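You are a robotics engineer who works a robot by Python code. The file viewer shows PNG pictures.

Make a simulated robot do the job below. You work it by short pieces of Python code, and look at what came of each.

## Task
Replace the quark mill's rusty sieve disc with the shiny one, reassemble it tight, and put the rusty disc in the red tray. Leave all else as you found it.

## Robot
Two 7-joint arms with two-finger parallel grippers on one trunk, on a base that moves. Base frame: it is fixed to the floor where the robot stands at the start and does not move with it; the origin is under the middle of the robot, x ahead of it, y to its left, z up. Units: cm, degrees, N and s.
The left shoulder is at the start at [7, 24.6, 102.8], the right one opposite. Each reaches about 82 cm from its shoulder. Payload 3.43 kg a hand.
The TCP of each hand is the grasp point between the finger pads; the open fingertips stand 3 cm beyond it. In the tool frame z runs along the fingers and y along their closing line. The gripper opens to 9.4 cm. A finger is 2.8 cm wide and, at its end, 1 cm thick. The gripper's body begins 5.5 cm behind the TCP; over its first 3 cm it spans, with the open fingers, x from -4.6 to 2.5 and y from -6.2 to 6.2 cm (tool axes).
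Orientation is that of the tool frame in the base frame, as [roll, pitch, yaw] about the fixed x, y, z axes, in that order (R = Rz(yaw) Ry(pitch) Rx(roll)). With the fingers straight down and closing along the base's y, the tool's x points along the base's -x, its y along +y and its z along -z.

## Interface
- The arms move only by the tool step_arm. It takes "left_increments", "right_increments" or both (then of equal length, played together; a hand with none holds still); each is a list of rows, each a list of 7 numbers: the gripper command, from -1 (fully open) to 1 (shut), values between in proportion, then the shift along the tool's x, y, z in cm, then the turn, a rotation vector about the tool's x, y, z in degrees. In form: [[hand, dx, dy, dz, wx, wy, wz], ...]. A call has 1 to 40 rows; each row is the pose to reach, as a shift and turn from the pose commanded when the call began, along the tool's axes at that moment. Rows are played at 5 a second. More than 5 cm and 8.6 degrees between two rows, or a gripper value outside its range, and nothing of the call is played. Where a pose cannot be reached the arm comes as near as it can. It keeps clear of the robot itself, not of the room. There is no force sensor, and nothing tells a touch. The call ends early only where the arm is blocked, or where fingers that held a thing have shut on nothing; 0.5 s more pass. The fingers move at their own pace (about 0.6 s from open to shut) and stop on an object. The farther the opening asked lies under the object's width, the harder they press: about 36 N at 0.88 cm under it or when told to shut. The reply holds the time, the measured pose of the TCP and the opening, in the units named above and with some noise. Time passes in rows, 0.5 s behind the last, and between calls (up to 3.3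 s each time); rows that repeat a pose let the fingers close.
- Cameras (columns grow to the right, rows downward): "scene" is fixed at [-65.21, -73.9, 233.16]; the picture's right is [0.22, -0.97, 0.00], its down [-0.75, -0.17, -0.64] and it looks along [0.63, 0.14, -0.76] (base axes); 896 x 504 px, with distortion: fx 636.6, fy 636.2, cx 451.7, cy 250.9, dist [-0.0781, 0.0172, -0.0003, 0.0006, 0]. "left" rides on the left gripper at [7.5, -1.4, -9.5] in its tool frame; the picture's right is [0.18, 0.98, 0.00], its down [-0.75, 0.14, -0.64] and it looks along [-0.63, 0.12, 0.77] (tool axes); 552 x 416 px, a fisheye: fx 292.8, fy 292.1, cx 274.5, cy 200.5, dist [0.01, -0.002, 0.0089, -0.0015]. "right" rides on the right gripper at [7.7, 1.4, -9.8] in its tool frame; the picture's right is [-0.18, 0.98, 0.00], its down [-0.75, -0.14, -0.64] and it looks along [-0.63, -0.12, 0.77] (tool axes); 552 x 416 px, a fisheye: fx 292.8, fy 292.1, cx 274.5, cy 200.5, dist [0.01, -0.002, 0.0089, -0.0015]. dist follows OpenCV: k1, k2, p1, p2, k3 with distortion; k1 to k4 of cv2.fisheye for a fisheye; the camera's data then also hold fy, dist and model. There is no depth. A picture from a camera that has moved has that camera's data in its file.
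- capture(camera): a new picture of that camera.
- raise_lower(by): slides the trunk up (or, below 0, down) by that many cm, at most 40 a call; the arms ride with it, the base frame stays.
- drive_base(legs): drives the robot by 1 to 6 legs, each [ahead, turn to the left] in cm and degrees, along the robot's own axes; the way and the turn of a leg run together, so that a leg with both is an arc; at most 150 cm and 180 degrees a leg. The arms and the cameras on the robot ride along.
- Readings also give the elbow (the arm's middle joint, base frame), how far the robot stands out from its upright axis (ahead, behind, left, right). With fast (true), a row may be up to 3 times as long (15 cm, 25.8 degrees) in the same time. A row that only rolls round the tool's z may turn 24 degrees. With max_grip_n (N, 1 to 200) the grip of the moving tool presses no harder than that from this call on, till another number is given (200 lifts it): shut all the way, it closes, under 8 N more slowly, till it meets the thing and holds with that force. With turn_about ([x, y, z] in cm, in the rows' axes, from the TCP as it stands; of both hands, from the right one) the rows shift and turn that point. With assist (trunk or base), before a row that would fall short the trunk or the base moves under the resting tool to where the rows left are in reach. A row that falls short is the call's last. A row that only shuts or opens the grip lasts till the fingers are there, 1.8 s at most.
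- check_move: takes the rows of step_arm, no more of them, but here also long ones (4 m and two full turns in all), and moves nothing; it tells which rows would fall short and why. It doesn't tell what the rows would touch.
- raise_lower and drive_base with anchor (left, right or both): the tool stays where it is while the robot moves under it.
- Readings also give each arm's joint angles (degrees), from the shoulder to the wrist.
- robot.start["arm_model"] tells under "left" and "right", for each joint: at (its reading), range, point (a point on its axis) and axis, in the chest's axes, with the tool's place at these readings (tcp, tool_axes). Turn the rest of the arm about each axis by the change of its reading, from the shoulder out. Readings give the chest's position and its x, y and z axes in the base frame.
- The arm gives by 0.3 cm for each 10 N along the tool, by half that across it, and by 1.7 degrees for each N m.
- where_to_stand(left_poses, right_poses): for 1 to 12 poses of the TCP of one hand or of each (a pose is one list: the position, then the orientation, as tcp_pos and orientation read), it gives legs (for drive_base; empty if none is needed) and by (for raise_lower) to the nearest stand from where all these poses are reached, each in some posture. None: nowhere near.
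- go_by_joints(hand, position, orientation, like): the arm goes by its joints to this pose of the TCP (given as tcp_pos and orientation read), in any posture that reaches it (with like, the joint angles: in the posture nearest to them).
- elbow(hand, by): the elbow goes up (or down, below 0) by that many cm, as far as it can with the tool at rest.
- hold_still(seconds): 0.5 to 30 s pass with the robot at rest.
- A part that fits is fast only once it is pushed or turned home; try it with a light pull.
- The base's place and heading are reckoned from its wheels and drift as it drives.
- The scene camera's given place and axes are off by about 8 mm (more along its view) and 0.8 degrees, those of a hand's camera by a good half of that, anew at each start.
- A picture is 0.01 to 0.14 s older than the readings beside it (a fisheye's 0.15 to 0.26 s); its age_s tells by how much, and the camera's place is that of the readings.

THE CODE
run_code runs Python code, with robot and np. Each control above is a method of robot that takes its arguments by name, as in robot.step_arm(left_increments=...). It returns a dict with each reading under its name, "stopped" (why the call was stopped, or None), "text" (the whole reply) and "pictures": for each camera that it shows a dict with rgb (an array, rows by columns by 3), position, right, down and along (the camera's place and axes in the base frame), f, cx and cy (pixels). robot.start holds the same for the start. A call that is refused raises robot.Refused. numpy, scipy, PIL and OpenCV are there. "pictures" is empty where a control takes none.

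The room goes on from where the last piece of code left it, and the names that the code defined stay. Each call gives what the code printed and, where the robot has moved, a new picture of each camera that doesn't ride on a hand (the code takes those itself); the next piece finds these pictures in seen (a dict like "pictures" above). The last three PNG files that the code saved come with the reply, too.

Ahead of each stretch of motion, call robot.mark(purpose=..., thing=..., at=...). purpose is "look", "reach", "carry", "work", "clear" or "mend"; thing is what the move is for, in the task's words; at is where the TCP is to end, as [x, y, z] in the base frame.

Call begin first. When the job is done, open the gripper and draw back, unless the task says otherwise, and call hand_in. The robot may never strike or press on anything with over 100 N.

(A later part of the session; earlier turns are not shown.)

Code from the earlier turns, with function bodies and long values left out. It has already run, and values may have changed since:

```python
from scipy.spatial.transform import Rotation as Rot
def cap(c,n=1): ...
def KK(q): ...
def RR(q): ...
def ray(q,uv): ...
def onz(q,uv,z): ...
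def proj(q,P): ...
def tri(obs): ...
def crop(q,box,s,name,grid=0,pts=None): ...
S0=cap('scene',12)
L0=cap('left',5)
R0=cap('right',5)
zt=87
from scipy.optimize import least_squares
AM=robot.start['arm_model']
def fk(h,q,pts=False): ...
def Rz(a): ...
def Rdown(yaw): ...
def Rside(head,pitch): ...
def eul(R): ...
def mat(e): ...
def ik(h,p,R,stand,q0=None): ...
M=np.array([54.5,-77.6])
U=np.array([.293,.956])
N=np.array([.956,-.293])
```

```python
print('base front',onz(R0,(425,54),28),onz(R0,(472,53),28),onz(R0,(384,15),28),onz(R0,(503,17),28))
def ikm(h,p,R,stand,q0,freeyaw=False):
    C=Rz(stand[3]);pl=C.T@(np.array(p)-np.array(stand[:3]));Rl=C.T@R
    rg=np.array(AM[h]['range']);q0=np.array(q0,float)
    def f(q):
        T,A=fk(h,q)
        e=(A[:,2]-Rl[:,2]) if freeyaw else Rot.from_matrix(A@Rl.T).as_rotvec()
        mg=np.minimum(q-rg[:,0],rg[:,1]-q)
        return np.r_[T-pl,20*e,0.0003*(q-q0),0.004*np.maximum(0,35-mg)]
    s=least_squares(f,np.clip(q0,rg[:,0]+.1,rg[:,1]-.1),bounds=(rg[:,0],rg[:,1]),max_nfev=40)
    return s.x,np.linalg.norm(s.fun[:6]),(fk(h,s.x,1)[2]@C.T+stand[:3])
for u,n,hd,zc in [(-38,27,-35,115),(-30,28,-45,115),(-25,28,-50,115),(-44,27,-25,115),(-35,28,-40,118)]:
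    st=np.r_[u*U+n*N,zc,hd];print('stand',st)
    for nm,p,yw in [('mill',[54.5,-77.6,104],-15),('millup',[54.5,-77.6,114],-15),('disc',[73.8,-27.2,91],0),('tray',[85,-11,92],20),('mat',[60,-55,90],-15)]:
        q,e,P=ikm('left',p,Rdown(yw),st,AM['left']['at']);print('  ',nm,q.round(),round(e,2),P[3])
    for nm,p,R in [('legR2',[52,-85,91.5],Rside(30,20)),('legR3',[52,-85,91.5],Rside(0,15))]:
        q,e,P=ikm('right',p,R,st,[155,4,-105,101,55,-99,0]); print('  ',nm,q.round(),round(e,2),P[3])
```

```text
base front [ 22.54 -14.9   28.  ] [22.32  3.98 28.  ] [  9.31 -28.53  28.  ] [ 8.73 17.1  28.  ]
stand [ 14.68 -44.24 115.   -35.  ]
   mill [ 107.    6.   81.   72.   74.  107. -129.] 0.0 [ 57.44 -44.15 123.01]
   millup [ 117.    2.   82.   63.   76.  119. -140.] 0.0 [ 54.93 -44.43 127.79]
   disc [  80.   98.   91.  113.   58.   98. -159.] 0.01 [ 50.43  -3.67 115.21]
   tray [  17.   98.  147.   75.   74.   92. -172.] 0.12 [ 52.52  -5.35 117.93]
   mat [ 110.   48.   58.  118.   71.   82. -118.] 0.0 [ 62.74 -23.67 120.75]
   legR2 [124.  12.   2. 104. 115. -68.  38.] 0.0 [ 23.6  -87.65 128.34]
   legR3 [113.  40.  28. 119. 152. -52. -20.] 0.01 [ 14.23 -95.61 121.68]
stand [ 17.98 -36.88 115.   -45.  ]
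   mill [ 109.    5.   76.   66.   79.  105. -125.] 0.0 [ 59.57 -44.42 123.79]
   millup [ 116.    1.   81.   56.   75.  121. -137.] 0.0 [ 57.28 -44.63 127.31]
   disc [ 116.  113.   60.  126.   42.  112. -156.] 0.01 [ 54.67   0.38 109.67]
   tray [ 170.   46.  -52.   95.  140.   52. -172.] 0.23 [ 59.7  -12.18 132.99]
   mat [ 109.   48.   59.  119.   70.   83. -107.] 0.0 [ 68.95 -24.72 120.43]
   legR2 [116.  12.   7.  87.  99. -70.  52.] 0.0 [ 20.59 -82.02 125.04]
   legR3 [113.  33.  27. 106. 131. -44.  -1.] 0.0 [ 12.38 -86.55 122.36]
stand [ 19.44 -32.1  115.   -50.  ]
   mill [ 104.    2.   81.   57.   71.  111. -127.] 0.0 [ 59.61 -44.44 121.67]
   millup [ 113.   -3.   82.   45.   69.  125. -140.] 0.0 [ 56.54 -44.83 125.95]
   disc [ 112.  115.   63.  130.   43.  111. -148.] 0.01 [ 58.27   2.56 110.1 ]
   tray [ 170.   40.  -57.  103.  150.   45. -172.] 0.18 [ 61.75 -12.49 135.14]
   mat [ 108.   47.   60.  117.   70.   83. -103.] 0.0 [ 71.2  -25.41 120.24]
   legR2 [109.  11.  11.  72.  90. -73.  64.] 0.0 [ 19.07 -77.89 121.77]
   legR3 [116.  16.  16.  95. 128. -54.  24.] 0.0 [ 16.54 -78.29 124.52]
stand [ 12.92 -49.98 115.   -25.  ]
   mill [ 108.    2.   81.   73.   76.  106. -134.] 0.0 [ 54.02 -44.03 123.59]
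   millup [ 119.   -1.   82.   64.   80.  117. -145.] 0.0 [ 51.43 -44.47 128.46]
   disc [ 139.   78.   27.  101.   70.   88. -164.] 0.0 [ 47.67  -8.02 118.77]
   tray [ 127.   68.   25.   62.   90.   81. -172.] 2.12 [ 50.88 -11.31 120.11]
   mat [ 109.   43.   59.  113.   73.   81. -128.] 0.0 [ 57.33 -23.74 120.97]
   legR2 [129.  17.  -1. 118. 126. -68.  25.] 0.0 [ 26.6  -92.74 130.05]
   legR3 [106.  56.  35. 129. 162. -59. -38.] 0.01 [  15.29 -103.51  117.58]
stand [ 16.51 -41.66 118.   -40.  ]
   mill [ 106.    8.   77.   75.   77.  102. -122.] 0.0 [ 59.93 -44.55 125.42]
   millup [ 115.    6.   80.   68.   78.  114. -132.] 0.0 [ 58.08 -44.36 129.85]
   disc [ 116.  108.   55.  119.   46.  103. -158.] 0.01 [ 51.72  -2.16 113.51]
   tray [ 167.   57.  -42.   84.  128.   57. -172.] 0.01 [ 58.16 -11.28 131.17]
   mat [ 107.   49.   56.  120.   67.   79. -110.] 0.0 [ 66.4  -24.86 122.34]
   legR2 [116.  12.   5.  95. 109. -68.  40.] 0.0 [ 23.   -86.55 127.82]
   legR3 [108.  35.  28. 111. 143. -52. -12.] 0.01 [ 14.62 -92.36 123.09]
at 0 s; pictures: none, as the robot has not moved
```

```python
from scipy.spatial.transform import Slerp
st=np.r_[-42*U+26.5*N,116,-27];print(st)
for nm,p,yw in [('mill',[54.5,-77.6,104],-15),('millup',[54.5,-77.6,114],-15),('milllow',[54.5,-77.6,98],30),('disc',[73.8,-27.2,91],30),('tray',[85,-11,92],50),('mat',[60,-55,90],-15)]:
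    q,e,P=ikm('left',p,Rdown(yw),st,AM['left']['at']);print('  ',nm,q.round(),round(e,2),P[3])
q,e,P=ikm('right',[53,-86,91.5],Rside(79,20),st,[155,4,-105,101,55,-99,0]); print(q.round(),round(e,2),P[3],P[5])
CMD={h:[np.array(robot.start[h+'_tcp_pos'],float),mat(robot.start[h+'_orientation']),-1.0] for h in('left','right')}
def g_of(w): return float(np.clip(1-2*w/9.4,-1,1))
def path(h,wps,v=4.0,w=7.5,blend=3.0,ease=True):
    """wps: list of (pos,R,grip); None keeps. Rounded corners, eased ends."""
    P=[CMD[h][0]];Rs=[CMD[h][1]];G=[CMD[h][2]]
    for p,R,g in wps:
        P.append(P[-1] if p is None else np.array(p,float));Rs.append(Rs[-1] if R is None else R);G.append(G[-1] if g is None else g)
    P=np.array(P);T=[0]
    for i in range(1,len(P)):
        T.append(T[-1]+max(np.linalg.norm(P[i]-P[i-1])/v,np.degrees(Rot.from_matrix(Rs[i]@Rs[i-1].T).magnitude())/w,1e-3))
    T=np.array(T);sl=Slerp(T,Rot.from_matrix(np.array(Rs)))
    def lin(t): return np.array([np.interp(t,T,P[:,k]) for k in range(3)])
    def pos(t):
        for i in range(1,len(P)-1):
            b=min(blend/v,(T[i]-T[i-1])/2,(T[i+1]-T[i])/2)
            if b>0 and abs(t-T[i])<b:
                s=(t-T[i]+b)/(2*b);return (1-s)**2*lin(T[i]-b)+2*s*(1-s)*P[i]+s*s*lin(T[i]+b)
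        return lin(t)
    n=1
    while True:
        sp=np.ones(n)
        if ease: sp=np.minimum(1,np.minimum(np.arange(1,n+1)*.4,np.arange(n,0,-1)*.3))
        if sp.sum()>=T[-1]: break
        n+=1
    ts=np.minimum(np.cumsum(sp)/sp.sum()*T[-1],T[-1])
    return [(pos(t),sl(t).as_matrix(),float(np.interp(t,T,G))) for t in ts]
def rows(h,poses):
    p0,R0_,_=CMD[h]
    return [[float(g)]+[float(x) for x in R0_.T@(p-p0)]+[float(x) for x in Rot.from_matrix(R0_.T@R).as_rotvec(degrees=True)] for p,R,g in poses]
LOG=[]
def show(r,hs=('left','right')):
    print('t',r['time_s'],'stopped',r['stopped'],'chest',r['chest position'])
    for h in hs: print(' ',h,r[h+'_tcp_pos'],r[h+'_orientation'],'gap',r[h+'_finger_gap'],'q',r[h+'_joint angles'],'| err',np.array(r[h+'_tcp_pos'])-CMD[h][0],Rot.from_matrix(mat(r[h+'_orientation'])@CMD[h][1].T).as_rotvec(degrees=True))
def play(left=None,right=None,quiet=False,**kw):
    d={h:list(x) for h,x in(('left',left),('right',right)) if x is not None}
    n=max(len(x) for x in d.values())
    for h in d: d[h]+= [d[h][-1]]*(n-len(d[h]))
    r=robot.step_arm(**{h+'_increments':rows(h,x) for h,x in d.items()},**kw)
    for h in d: CMD[h]=list(d[h][-1])
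    LOG.append(r)
    if not quiet: show(r,list(d))
    if r['stopped']: print(r['text'])
    return r
def sync(r,hs=('left','right')):
    for h in hs: CMD[h][0]=np.array(r[h+'_tcp_pos'],float);CMD[h][1]=mat(r[h+'_orientation'])
pp=path('right',[([28,-52,104],Slerp([0,1],Rot.from_matrix([Rdown(0),Rside(100,30)]))(.5).as_matrix(),None),([40,-33,99],Rside(100,30),None)],blend=10)
print(len(pp));print(robot.check_move(right_increments=rows('right',pp))['text'])
def endpose(legs):
    x=np.array([-.09,-.4]);h=-.1
    for a,t in legs:
        c=a if t==0 else 2*a/np.radians(t)*np.sin(np.radians(t)/2);x=x+c*np.array([np.cos(np.radians(h+t/2)),np.sin(np.radians(h+t/2))]);h+=t
    return x,h
print(endpose([[0,-83],[36,0],[15,56]]))
```

```text
[ 13.03 -47.92 116.   -27.  ]
   mill [ 106.    1.   81.   70.   75.  106. -134.] 0.0 [ 54.24 -44.03 123.7 ]
   millup [ 117.   -2.   82.   61.   78.  117. -144.] 0.0 [ 51.78 -44.43 128.57]
   milllow [ 95.   2.  85.  72.  64. 105. -87.] 0.0 [ 55.31 -44.06 118.46]
   disc [ 123.   83.   46.  103.   63.   93. -133.] 0.0 [ 48.5   -6.33 117.2 ]
   tray [ 119.   70.   35.   57.   88.   87. -150.] 0.0 [ 52.51 -10.46 119.47]
   mat [ 107.   42.   59.  112.   72.   80. -125.] 0.0 [ 58.55 -23.84 121.42]
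[ 109.   12.    1.   70.   88. -105.   69.] 0.0 [ 30.26 -90.79 122.31] [  49.6  -103.53   98.  ]
15
every row is in reach
(array([ 12.48, -47.96]), -27.099999999999994)
at 0 s; pictures: scene
```

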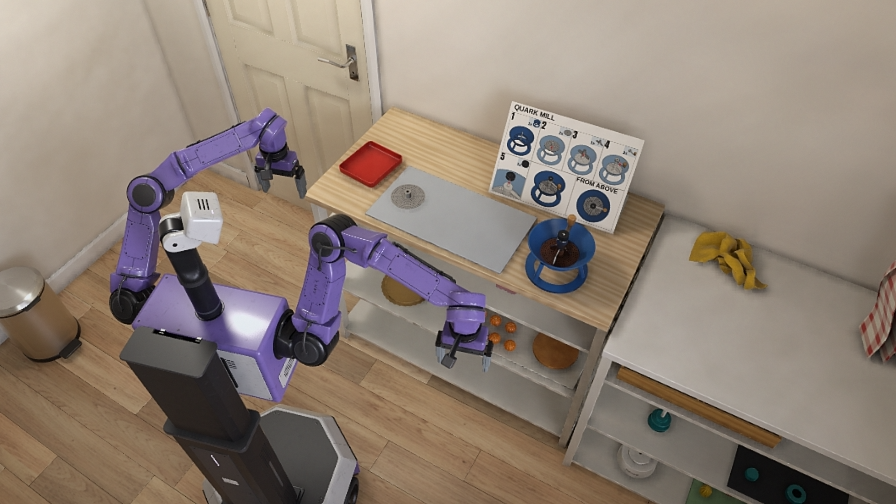

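```python
robot.mark(purpose='reach',thing='quark mill',at=[40,-33,112])
r=robot.raise_lower(by=13);sync(r);show(r)
pp=path('right',[([28,-52,117],Slerp([0,1],Rot.from_matrix([Rdown(0),Rside(100,30)]))(.5).as_matrix(),None),([40,-33,112],Rside(100,30),None)],blend=10)
r=play(right=pp);print(r['pictures'].keys())
R1=cap('right',4);L1=cap('left',4)
crop(R1,(0,0,552,416),2,'a.png');crop(L1,(0,0,552,416),2,'b.png')
print(r['stands out'])
```

```text
t 2.2 stopped None chest [0.04, 0.04, 115.77]
  left [42.17, -4.92, 130.8] [-180.0, 0.1, -180.0] gap 9.4 q [142.8, -0.1, 76.0, 59.6, 92.4, 134.5, -169.3] | err [0. 0. 0.] [0. 0. 0.]
  right [7.76, -61.31, 121.44] [180.0, 0.0, -180.0] gap 9.4 q [155.4, 3.8, -105.3, 101.6, 55.3, -99.0, -80.0] | err [0. 0. 0.] [0. 0. 0.]
t 5.6 stopped None chest [0.02, 0.03, 115.8]
  right [39.97, -33.0, 112.04] [179.7, -60.1, 100.3] gap 9.4 q [148.2, 2.1, -40.7, 102.3, 102.9, -139.3, 77.3] | err [-0.03  0.    0.04] [ 0.12 -0.13  0.04]
dict_keys([])
[48.5, 27.2, 30.9, 54.5]
at 6 s; pictures: scene, a.png, b.png
```

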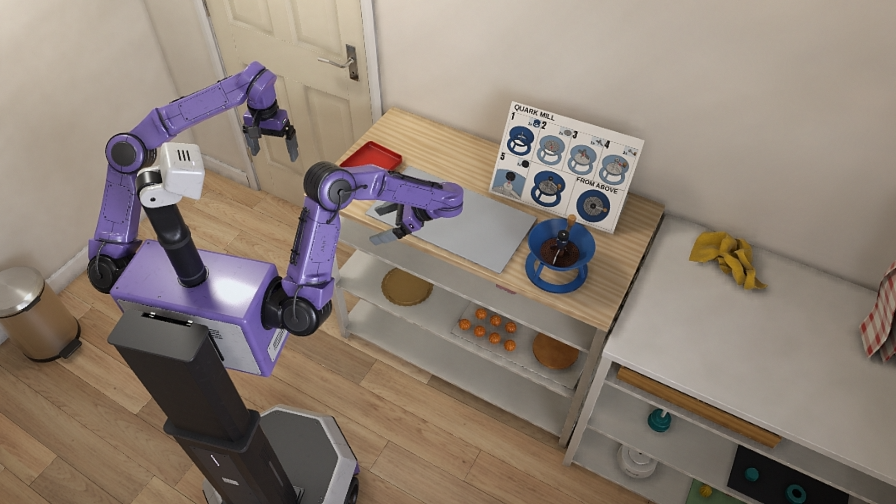

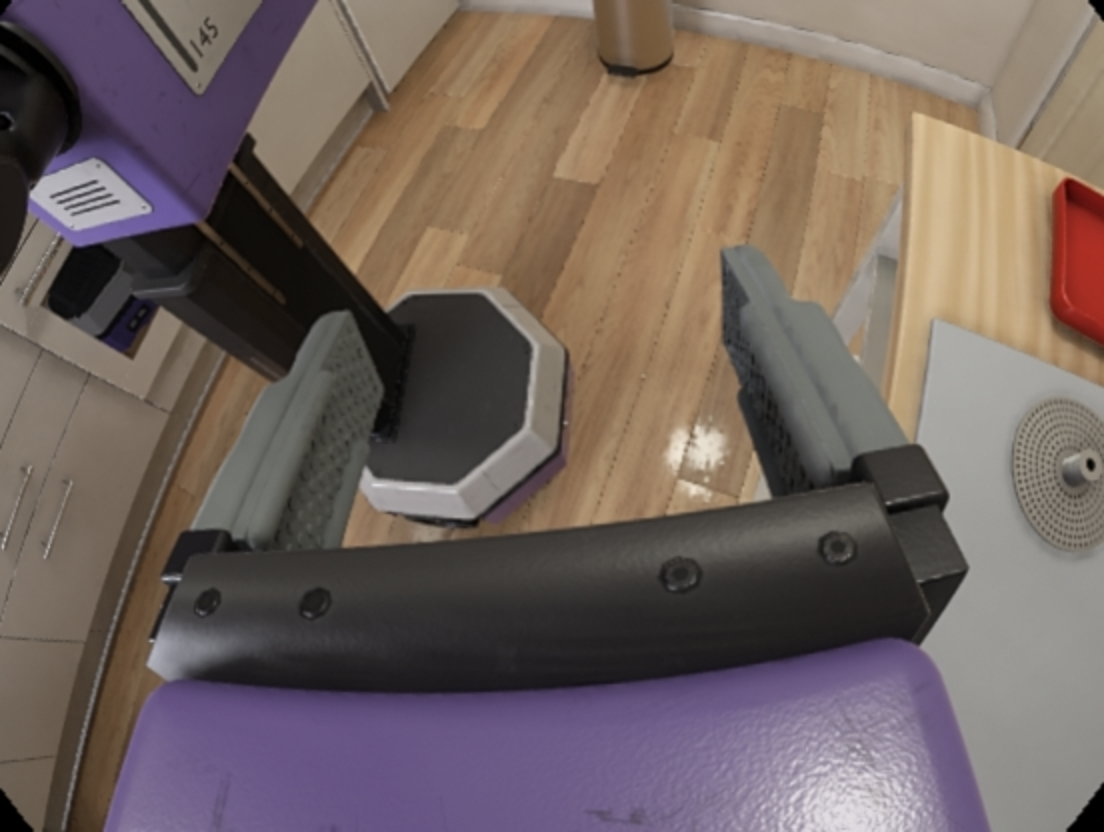

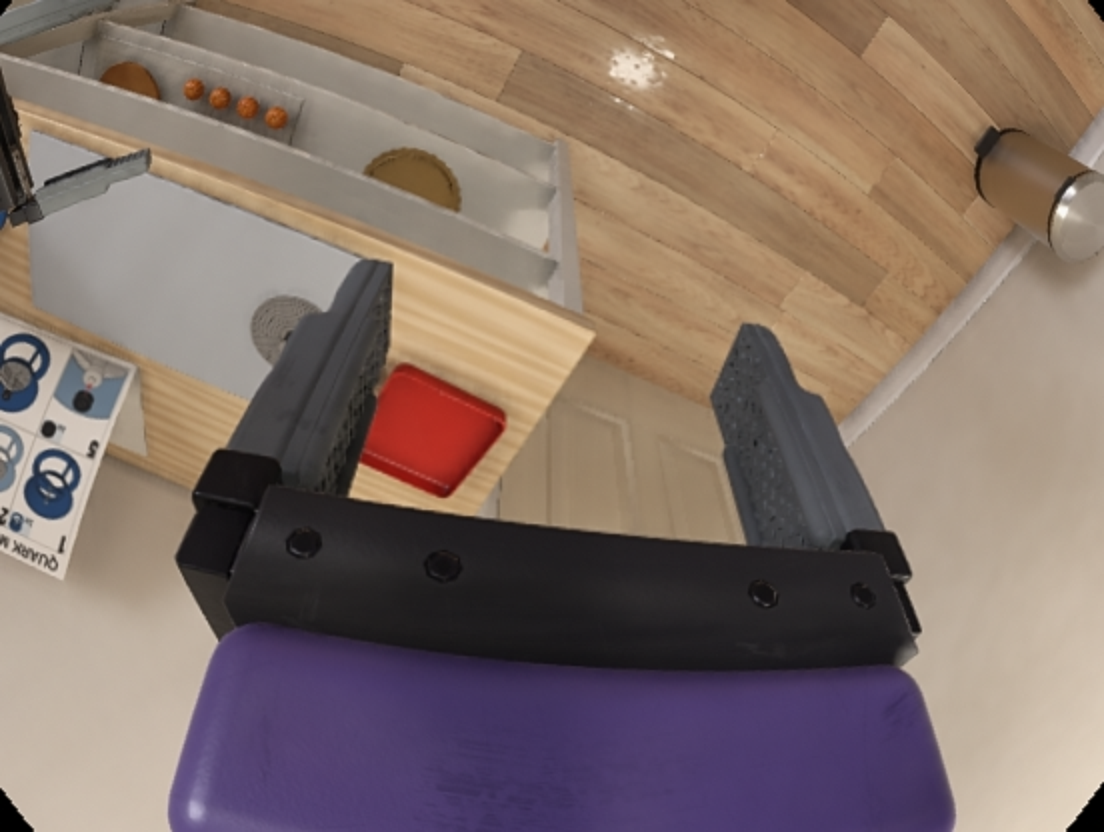

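```python
print(onz(R1,[(41,390),(80,250),(112,178),(186,57)],0))
print(onz(R1,[(28,390),(62,250),(85,205),(184,42)],10))
print(tri([(L0,(301.5,204.8)),(R0,(538.5,278.5)),(R1,(456.5,56.5)),(L1,(297.5,167))]))
crop(R1,(490,185,552,285),12,'a.png',10)
```

```text
[[-116.26 -121.84    0.  ]
 [ -91.82  -27.66    0.  ]
 [ -79.     16.89   -0.  ]
 [ -51.44  108.04    0.  ]]
[[-116.94 -120.62   10.  ]
 [ -96.43  -30.32   10.  ]
 [ -85.09   -3.46   10.  ]
 [ -50.11  112.71   10.  ]]
(array([68.03,  4.87, 87.08]), [array([-0.3, -0.6]), array([ 1.3, -1.2]), array([ 3.3, -0.1]), array([-0.6, -1.1])])
at 6 s; pictures: a.png
```

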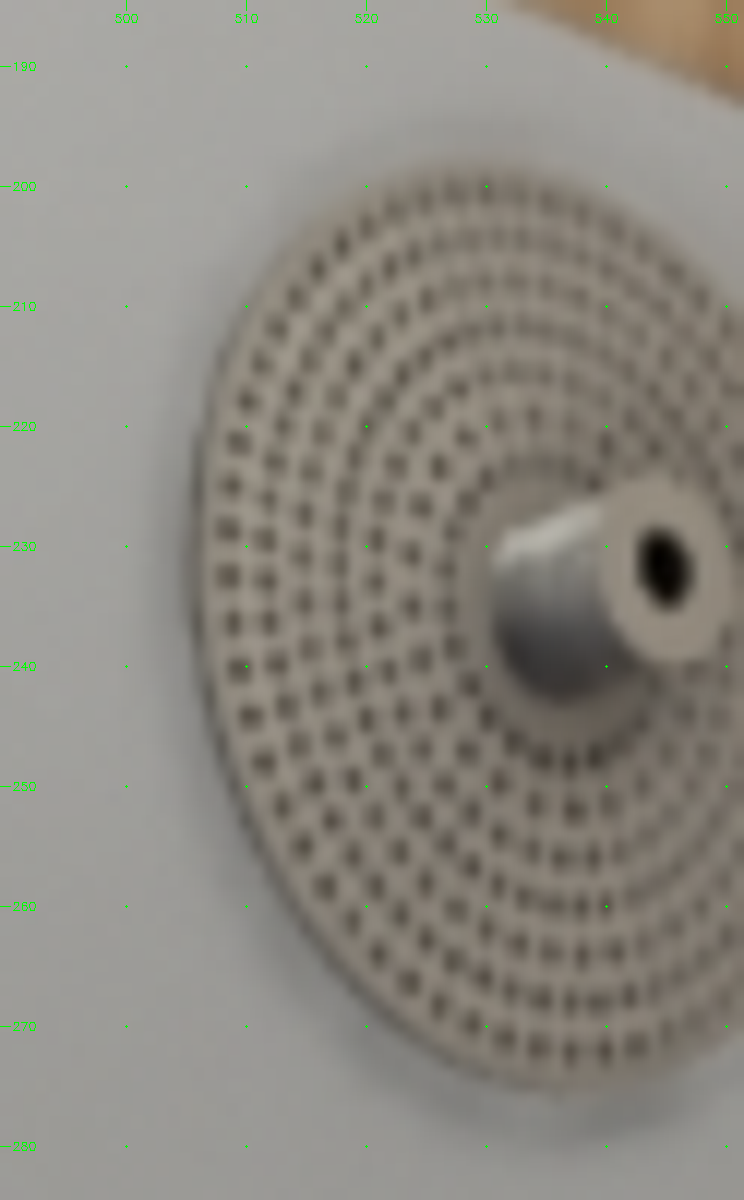

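```python
robot.mark(purpose='reach',thing='quark mill',at=[48,-71.5,130.8])
r=robot.drive_base(legs=[[0,-82.5],[36,0],[15,55.5]]);sync(r);show(r);print(r['robot x, y, heading'])
R2=cap('right',5);L2=cap('left',5)
crop(R2,(0,0,552,416),2,'a.png');crop(L2,(0,0,552,416),2,'b.png')
```

```text
t 14.4 stopped None chest [12.89, -48.11, 115.8]
  left [48.96, -70.43, 130.88] [-180.0, 0.0, 155.2] gap 9.4 q [142.8, -0.2, 76.0, 59.4, 92.4, 134.5, -169.4] | err [0. 0. 0.] [0. 0. 0.]
  right [35.24, -94.92, 111.93] [-179.9, -60.1, 74.9] gap 9.4 q [147.9, 1.7, -41.1, 102.4, 103.8, -140.1, 77.8] | err [0. 0. 0.] [0. 0. 0.]
[12.8, -48.38, -24.9]
at 14 s; pictures: scene, a.png, b.png
```

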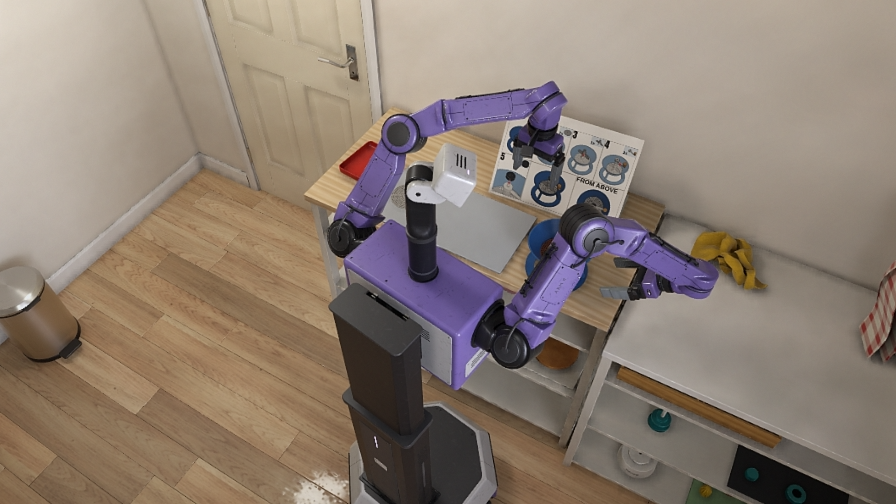

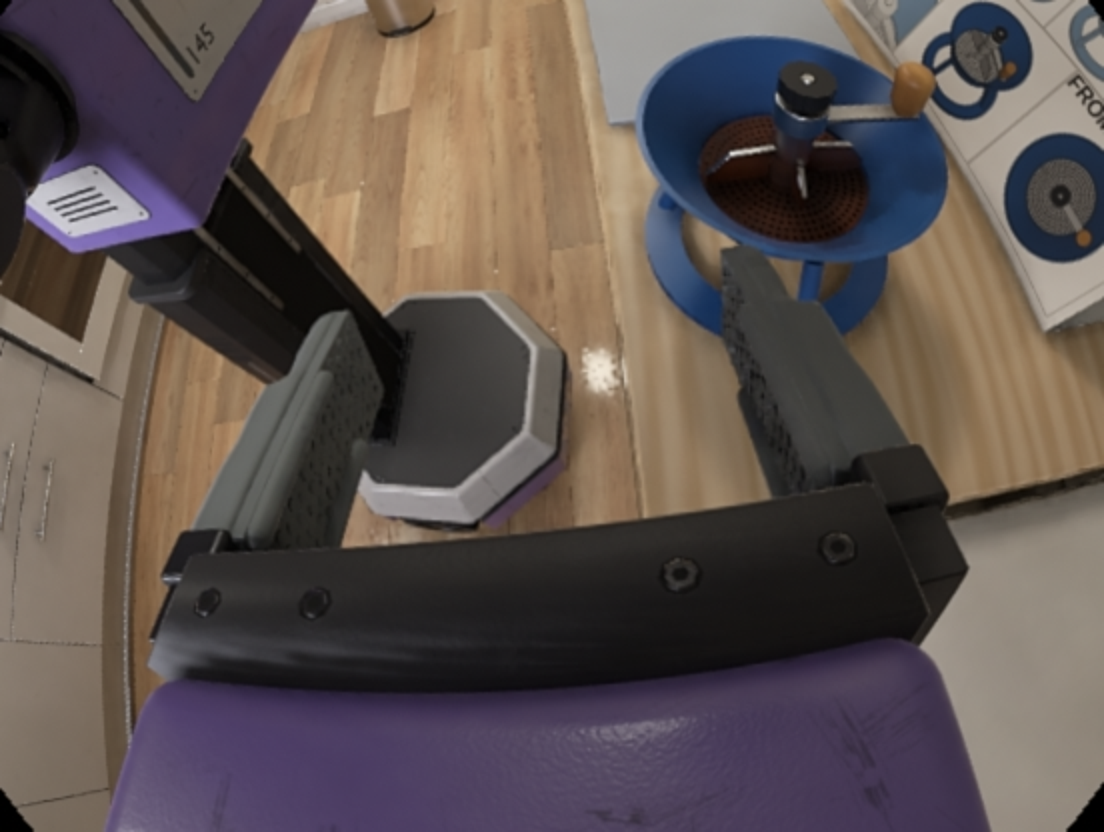

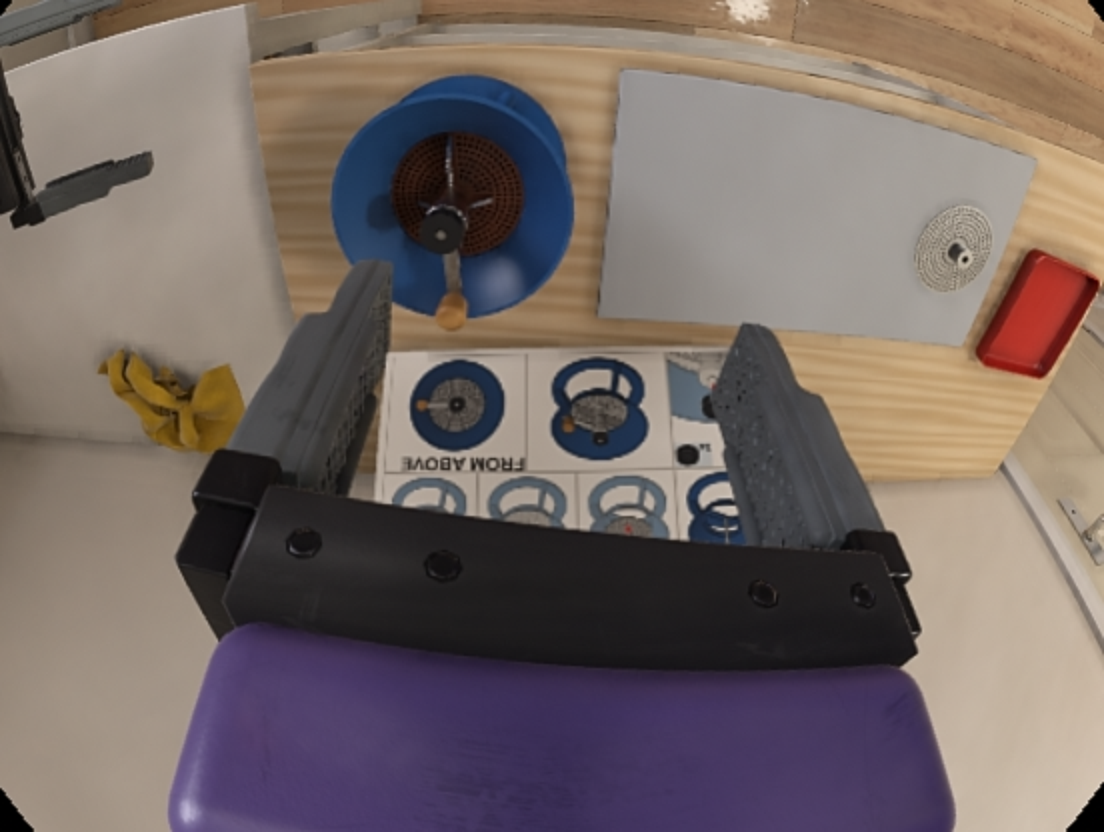

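```python
R2=cap('right',12);L2=cap('left',12)
crop(R2,(310,10,480,180),7,'a.png',10);crop(L2,(160,30,295,175),8,'b.png',10)
def gam(q,g=.6):
    q=dict(q);q['rgb']=(255*(q['rgb']/255.)**g).astype(np.uint8);return q
crop(gam(R2),(345,22,475,125),11,'c.png')
```

```text
at 14 s; pictures: a.png, b.png, c.png
```

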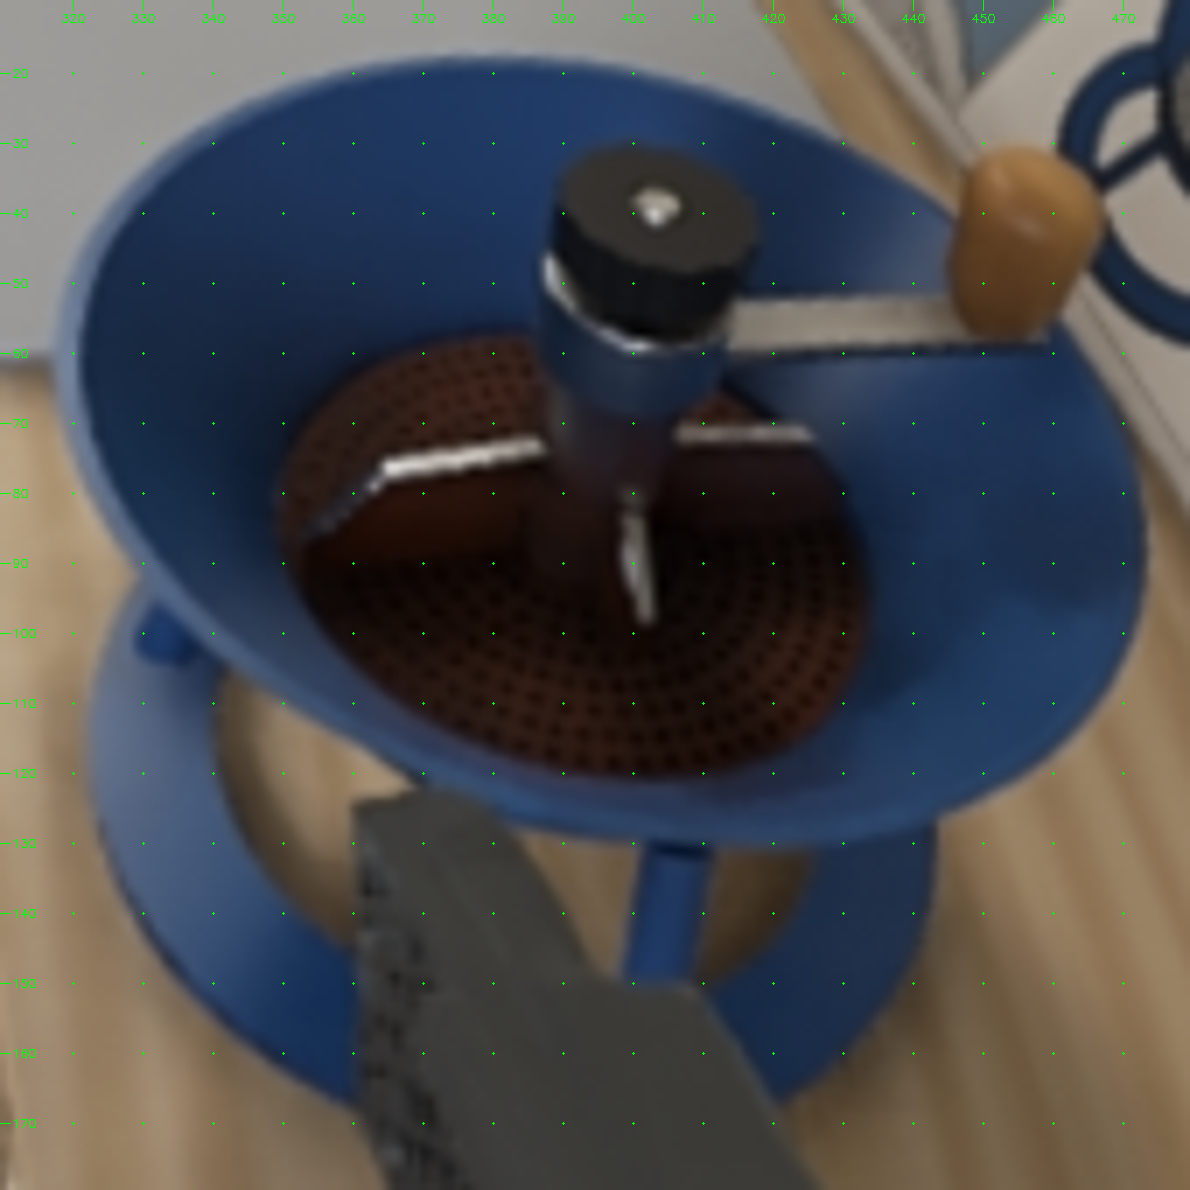

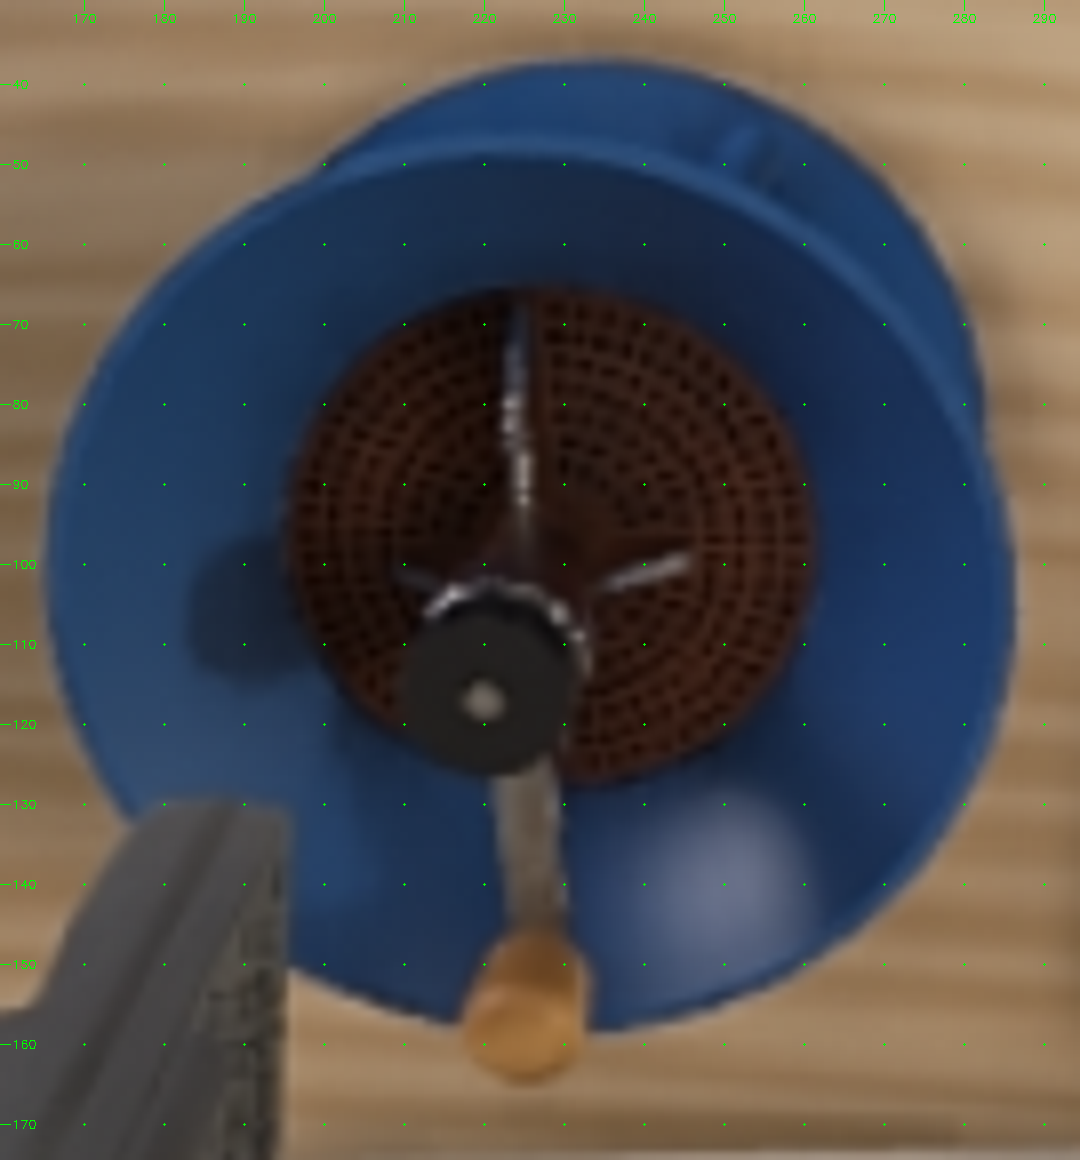

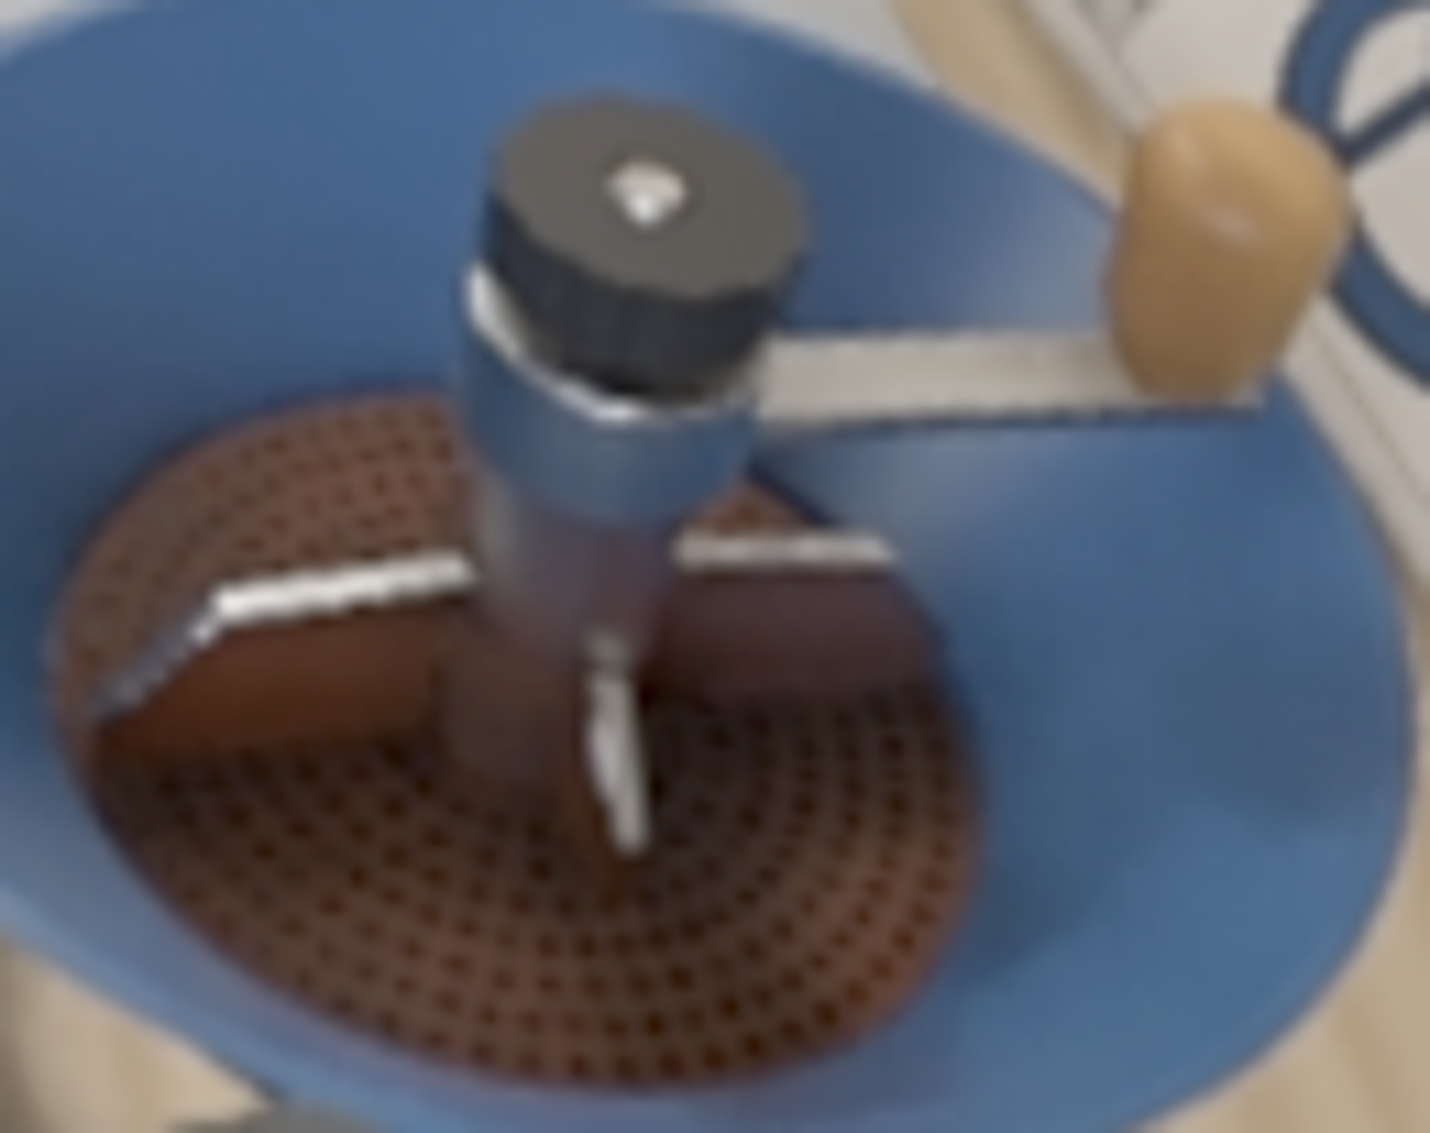

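```python
print('tip',tri([(R2,(403.2,38.5)),(L2,(220,117.3))]))
print('knob',tri([(R2,(457.5,36.5)),(L2,(225,158.3))]))
print('blade knee',tri([(R2,(364.5,76.5)),(L2,(223.5,81))]))
print('blade end',tri([(R2,(352.5,87)),(L2,(224.5,68))]))
print('short r',tri([(R2,(402,99)),(L2,(208.5,101))]))
print('disc hub',tri([(R1,(544.8,231.7)),(S0,(407,191))]))
def circ(c,r,n=72): a=np.linspace(0,2*np.pi,n,endpoint=False);return np.array(c)+r*np.c_[np.cos(a),np.sin(a),0*a]
def fitc(obs,x0,fix={}):
    idx=[i for i in range(4) if i not in fix]
    def full(y):
        x=np.array(x0,float);x[idx]=y
        for k,v in fix.items(): x[k]=v
        return x
    def f(y):
        x=full(y);return np.concatenate([np.linalg.norm(onz(q,uv,x[2]).reshape(-1,3)[:,:2]-x[:2],axis=1)-x[3] for q,uv in obs])
    s=least_squares(f,np.array(x0,float)[idx]);return full(s.x),round(float(np.sqrt(np.mean(s.fun**2))),3)
def px(pts,x0,y0,s): return np.array(pts,float)/s-.5+[x0,y0]
a=lambda p:px(p,310,10,7);b=lambda p:px(p,160,30,8)
print('rim',fitc([(R2,a([(500,53),(54,350),(1146,560),(750,846),(300,718),(200,130),(900,188),(1000,790),(150,580)])),(L2,b([(520,133),(45,570),(1016,630),(610,1033),(200,250),(850,935),(120,810),(900,320)]))],[54,-77,99,9]))
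print('disc',fitc([(R2,a([(520,333),(275,500),(872,600),(630,779),(400,715),(350,385),(800,725)])),(L2,b([(545,285),(284,530),(818,545),(590,787),(360,360),(740,360),(740,720)]))],[54,-77,95,5.6]))
print('ring',fitc([(R2,a([(87,730),(140,580),(150,930),(350,1108),(937,850),(790,1098),(890,990)])),(L2,b([(590,59),(330,160),(800,120),(940,260),(985,420)]))],[54,-77,88,9]))
print('nut',fitc([(R2,a([(640,143),(556,200),(760,232),(680,273),(600,254),(725,178)])),(L2,b([(402,690),(570,695),(485,777),(485,612)]))],[54,-77,104,1.5]))
print('mat corner',tri([(R2,(304.5,61.5)),(L2,(310.5,35))]))
for z in (92,93,94): print(onz(R2,(406,132),z),onz(R2,(403.5,149),z-3))
```

```text
tip (array([ 54.95, -79.57, 102.62]), [array([ 5.9, -1.6]), array([ 0.6, -5. ])])
knob (array([ 61.76, -81.18, 102.66]), [array([ 3.8, -1. ]), array([ 0.7, -3.2])])
blade knee (array([ 51.15, -78.75,  97.  ]), [array([ 7.3, -1.9]), array([ 0.2, -6.1])])
blade end (array([ 49.66, -78.41,  95.27]), [array([ 6.3, -1.6]), array([ 0. , -5.3])])
short r (array([ 54.29, -82.62,  95.45]), [array([ 5.4, -1.3]), array([ 0.4, -4.3])])
disc hub (array([ 51.39, -34.85, 113.28]), [array([-6.6, -1.1]), array([ 0.5, -1. ])])
rim (array([ 54.94, -79.67,  98.39,   9.6 ]), 0.593)
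disc (array([ 55.04, -79.58,  94.34,   5.67]), 0.552)
ring (array([ 54.49, -79.8 ,  87.48,   9.06]), 0.636)
nut (array([ 54.95, -79.59, 102.15,   1.69]), 0.498)
mat corner (array([ 48.87, -64.01,  87.78]), [array([ 5.5, -1.5]), array([-0.1, -5.5])])
[ 53.25 -85.28  92.  ] [ 53.15 -86.13  89.  ]
[ 52.68 -85.74  93.  ] [ 52.63 -86.52  90.  ]
[ 52.11 -86.2   94.  ] [ 52.11 -86.91  91.  ]
at 14 s; pictures: none, as the robot has not moved
```

```python
def toolcam(h,q):
    p,R,_=CMD[h];t=dict(q);t['position']=R.T@(q['position']-p)
    for k in('right','down','along'):t[k]=R.T@q[k]
    return t
for h,q,n in(('left',L2,'a.png'),('right',R2,'b.png')):
    t=toolcam(h,q);print(h,t['position'],np.round(RR(t).T,4).tolist())
    P=[[x,y,z] for x in np.linspace(-1.4,1.4,15) for y in(-4.7,4.7) for z in (3,)]+[[x,y,z] for x in(-1.4,1.4) for y in(-4.7,4.7) for z in np.arange(-4,3,.25)]
    crop(gam(q,.7),(90,105,470,290),4,n,20,proj(t,P))
```

```text
left [ 7.39 -1.3  -9.42] [[0.1832, 0.983, 0.0001], [-0.7541, 0.1406, -0.6415], [-0.6307, 0.1175, 0.7671]]
right [ 7.72  1.29 -9.71] [[-0.1834, 0.983, 0.0006], [-0.7534, -0.1402, -0.6423], [-0.6314, -0.1183, 0.7664]]
at 14 s; pictures: a.png, b.png
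```

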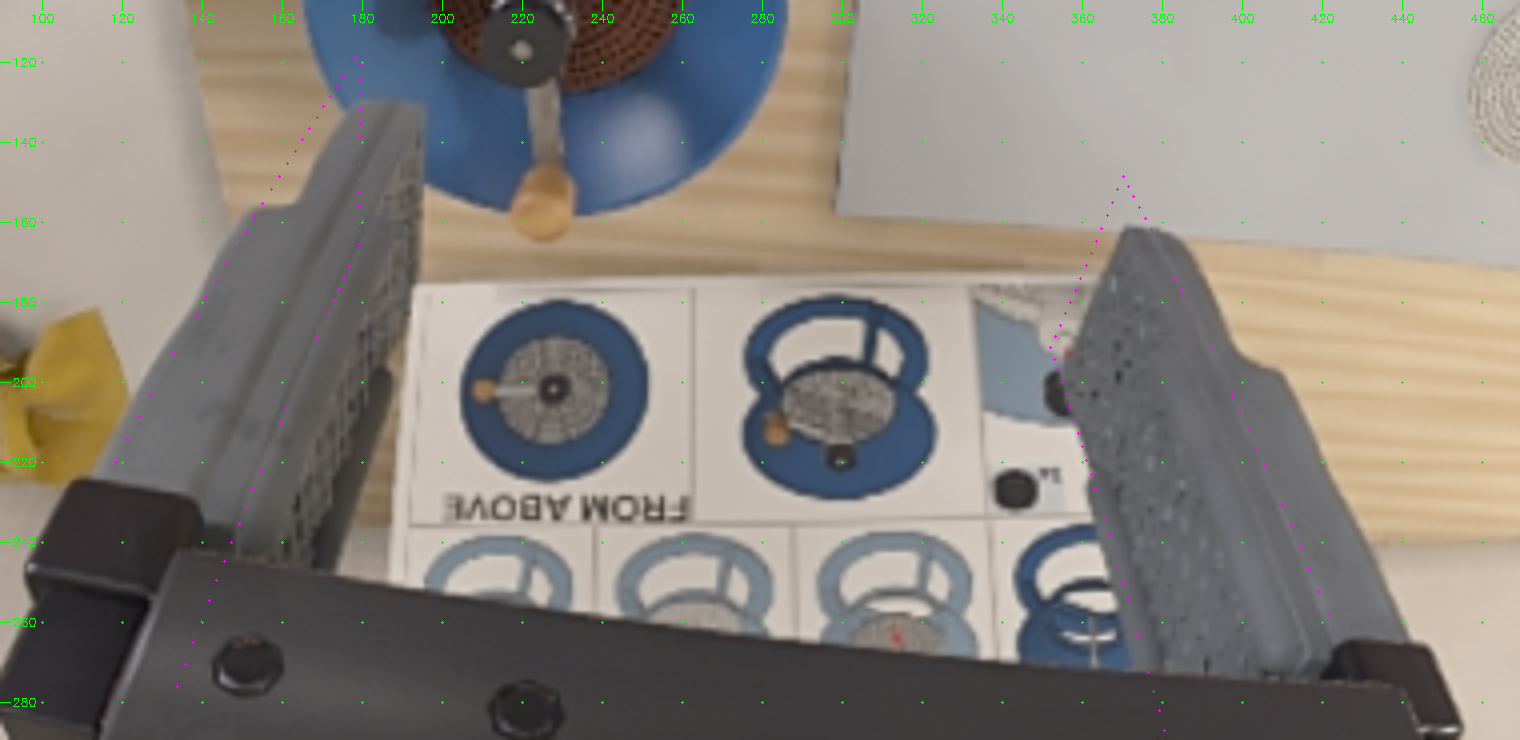

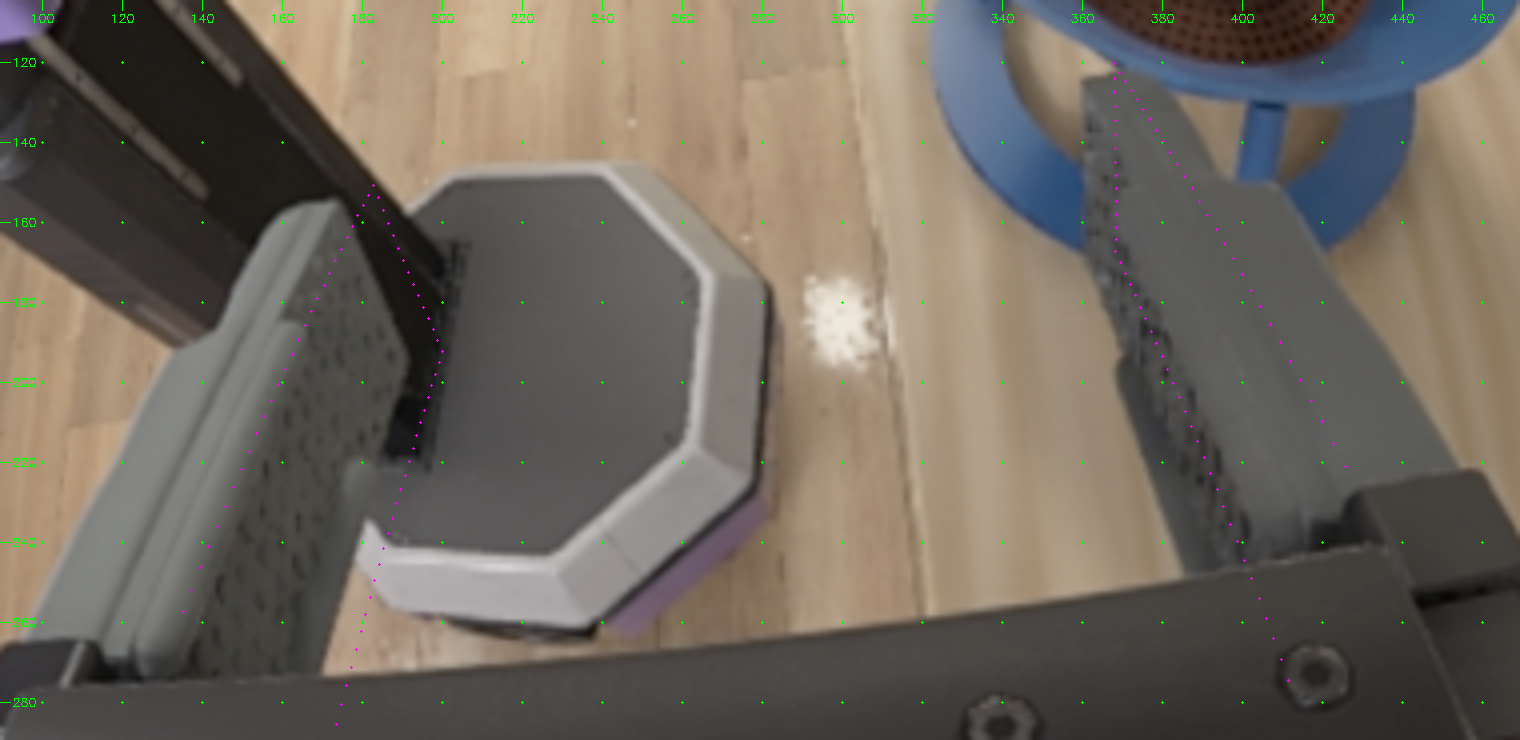

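```python
def orth(A): u,_,v=np.linalg.svd(A);return u@v
NOM={'left':(np.array([7.47,-1.38,-9.47]),orth(np.array([[0.184,0.983,0],[-0.754,0.1411,-0.6418],[-0.6309,0.1181,0.7669]]).T)),
     'right':(np.array([7.73,1.36,-9.76]),orth(np.array([[-0.184,0.983,0],[-0.754,-0.1411,-0.6418],[-0.6309,-0.1181,0.7669]]).T))}
CAL={'left':np.zeros(6),'right':np.zeros(6)}
def toolpose(h,q):
    R=orth(RR(q))@NOM[h][1].T;return q['position']-R@NOM[h][0],R
def camat(h,q,p,R,c=None):
    c=CAL[h] if c is None else c
    t=dict(q);t['position']=p+R@(NOM[h][0]+c[:3]);A=R@Rot.from_rotvec(c[3:6],degrees=True).as_matrix()@NOM[h][1]
    t['right'],t['down'],t['along']=A.T;return t
def cor(h,q,c=None): return camat(h,q,*toolpose(h,q),c)
def intool(h,q,c=None): return camat(h,q,np.zeros(3),np.eye(3),c)
CL=lambda q:cor('left',q);CR=lambda q:cor('right',q)
FT={'left':[(195.7,131),(195,170),(371,161.5),(355.5,197)],'right':[(173.5,154.5),(191.7,194.5),(360.3,124.5),(361,165)]}
def ftres(h,q,c,w=1.3): return (proj(intool(h,q,c),[[w,-4.7,3],[-w,-4.7,3],[w,4.7,3],[-w,4.7,3]])-FT[h]).ravel()
for h,q in(('left',L2),('right',R2)):
    s=least_squares(lambda c:np.r_[ftres(h,q,c,c[6])/1.5,c[:3]/.45,c[3:6]/.45],np.r_[np.zeros(6),1.3]);print(h,s.x,s.fun[:8]*1.5);CAL[h]=s.x[:6]
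print('tip',tri([(CR(R2),(403.2,38.5)),(CL(L2),(220,117.3))]))
print('mat corner',tri([(CR(R2),(304.5,61.5)),(CL(L2),(310.5,35))]))
print(tri([(CL(L0),(301.5,204.8)),(CR(R0),(538.5,278.5)),(CR(R1),(456.5,56.5)),(CL(L1),(297.5,167))]))
print('R',onz(CR(R2),(403.2,38.5),102.7),'L',onz(CL(L2),(220,117.3),102.7))
print(onz(CR(R2),(406,132),93),onz(CR(R2),(403.5,149),90))
print('counter',tri([(CL(L2),(123,2.5)),(S0,(604,352))]))
for h,q in(('left',L2),('right',R2)): p,R=toolpose(h,q);print(p,eul(R))
```

```text
left [ 0.75 -0.55 -0.6   0.26  0.08 -0.18  1.24] [-0.2   0.06 -1.1   0.8   0.5  -0.15  0.63 -0.98]
right [-0.11  0.33  0.22 -0.22 -0.02  0.08  1.27] [ 0.93  0.83 -0.71 -1.53 -0.22 -1.02  0.24  1.66]
tip (array([ 54.46, -80.12, 102.93]), [array([ 2.7, -0.7]), array([ 0.3, -2.1])])
mat corner (array([ 48.51, -64.47,  88.05]), [array([ 1.6, -0.4]), array([-0. , -1.6])])
(array([67.58,  4.31, 87.39]), [array([-0.5,  0.4]), array([ 0.6, -1. ]), array([ 0.7, -0.3]), array([-0.5,  0. ])])
R [ 54.3  -79.91 102.7 ] L [ 54.85 -80.34 102.7 ]
[ 52.99 -85.87  93.  ] [ 52.95 -86.64  90.  ]
counter (array([ 31.49, -94.91,  85.13]), [array([ 4.4, -4.1]), array([ 3.9, -1.4])])
[ 49.07 -70.4  130.83] [-179.99   -0.02  155.16]
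[ 35.17 -94.87 111.89] [-179.91  -60.06   74.96]
at 14 s; pictures: none, as the robot has not moved
```

```python
for h,q in(('left',L2),('right',R2)): CMD[h][0],CMD[h][1]=toolpose(h,q)
pl=path('left',[([54.3,-79.8,116],Rdown(-30),g_of(6)),([54.5,-80.1,108],Rdown(-40),g_of(5.4))],v=3,blend=8)
pr=path('right',[([48.5,-98,102],Rside(77,13),g_of(5))],v=3)
print(len(pl),len(pr),robot.check_move(left_increments=rows('left',pl))['text'],robot.check_move(right_increments=rows('right',pr))['text'])
robot.mark(purpose='reach',thing='quark mill nut',at=[54.5,-80.1,108])
r=play(left=pl,right=pr)
R3=cap('right',12);L3=cap('left',12)
crop(gam(R3,.7),(0,0,552,416),2,'a.png');crop(gam(L3,.7),(0,0,552,416),2,'b.png')
```

```text
11 8 every row is in reach every row is in reach
t 17.2 stopped None chest [12.71, -48.24, 115.85]
  left [54.39, -80.28, 108.01] [179.8, -0.2, 139.9] gap 5.48 q [114.7, -10.7, 73.1, 54.5, 88.1, 106.7, -168.2] | err [-0.11 -0.18  0.01] [ 0.28  0.02 -0.1 ]
  right [48.58, -97.94, 102.15] [-180.0, -76.7, 77.3] gap 4.88 q [116.2, 21.1, -13.3, 63.2, 112.1, -141.4, 95.0] | err [0.08 0.06 0.15] [-0.29  0.07  0.3 ]
at 17 s; pictures: scene, a.png, b.png
```

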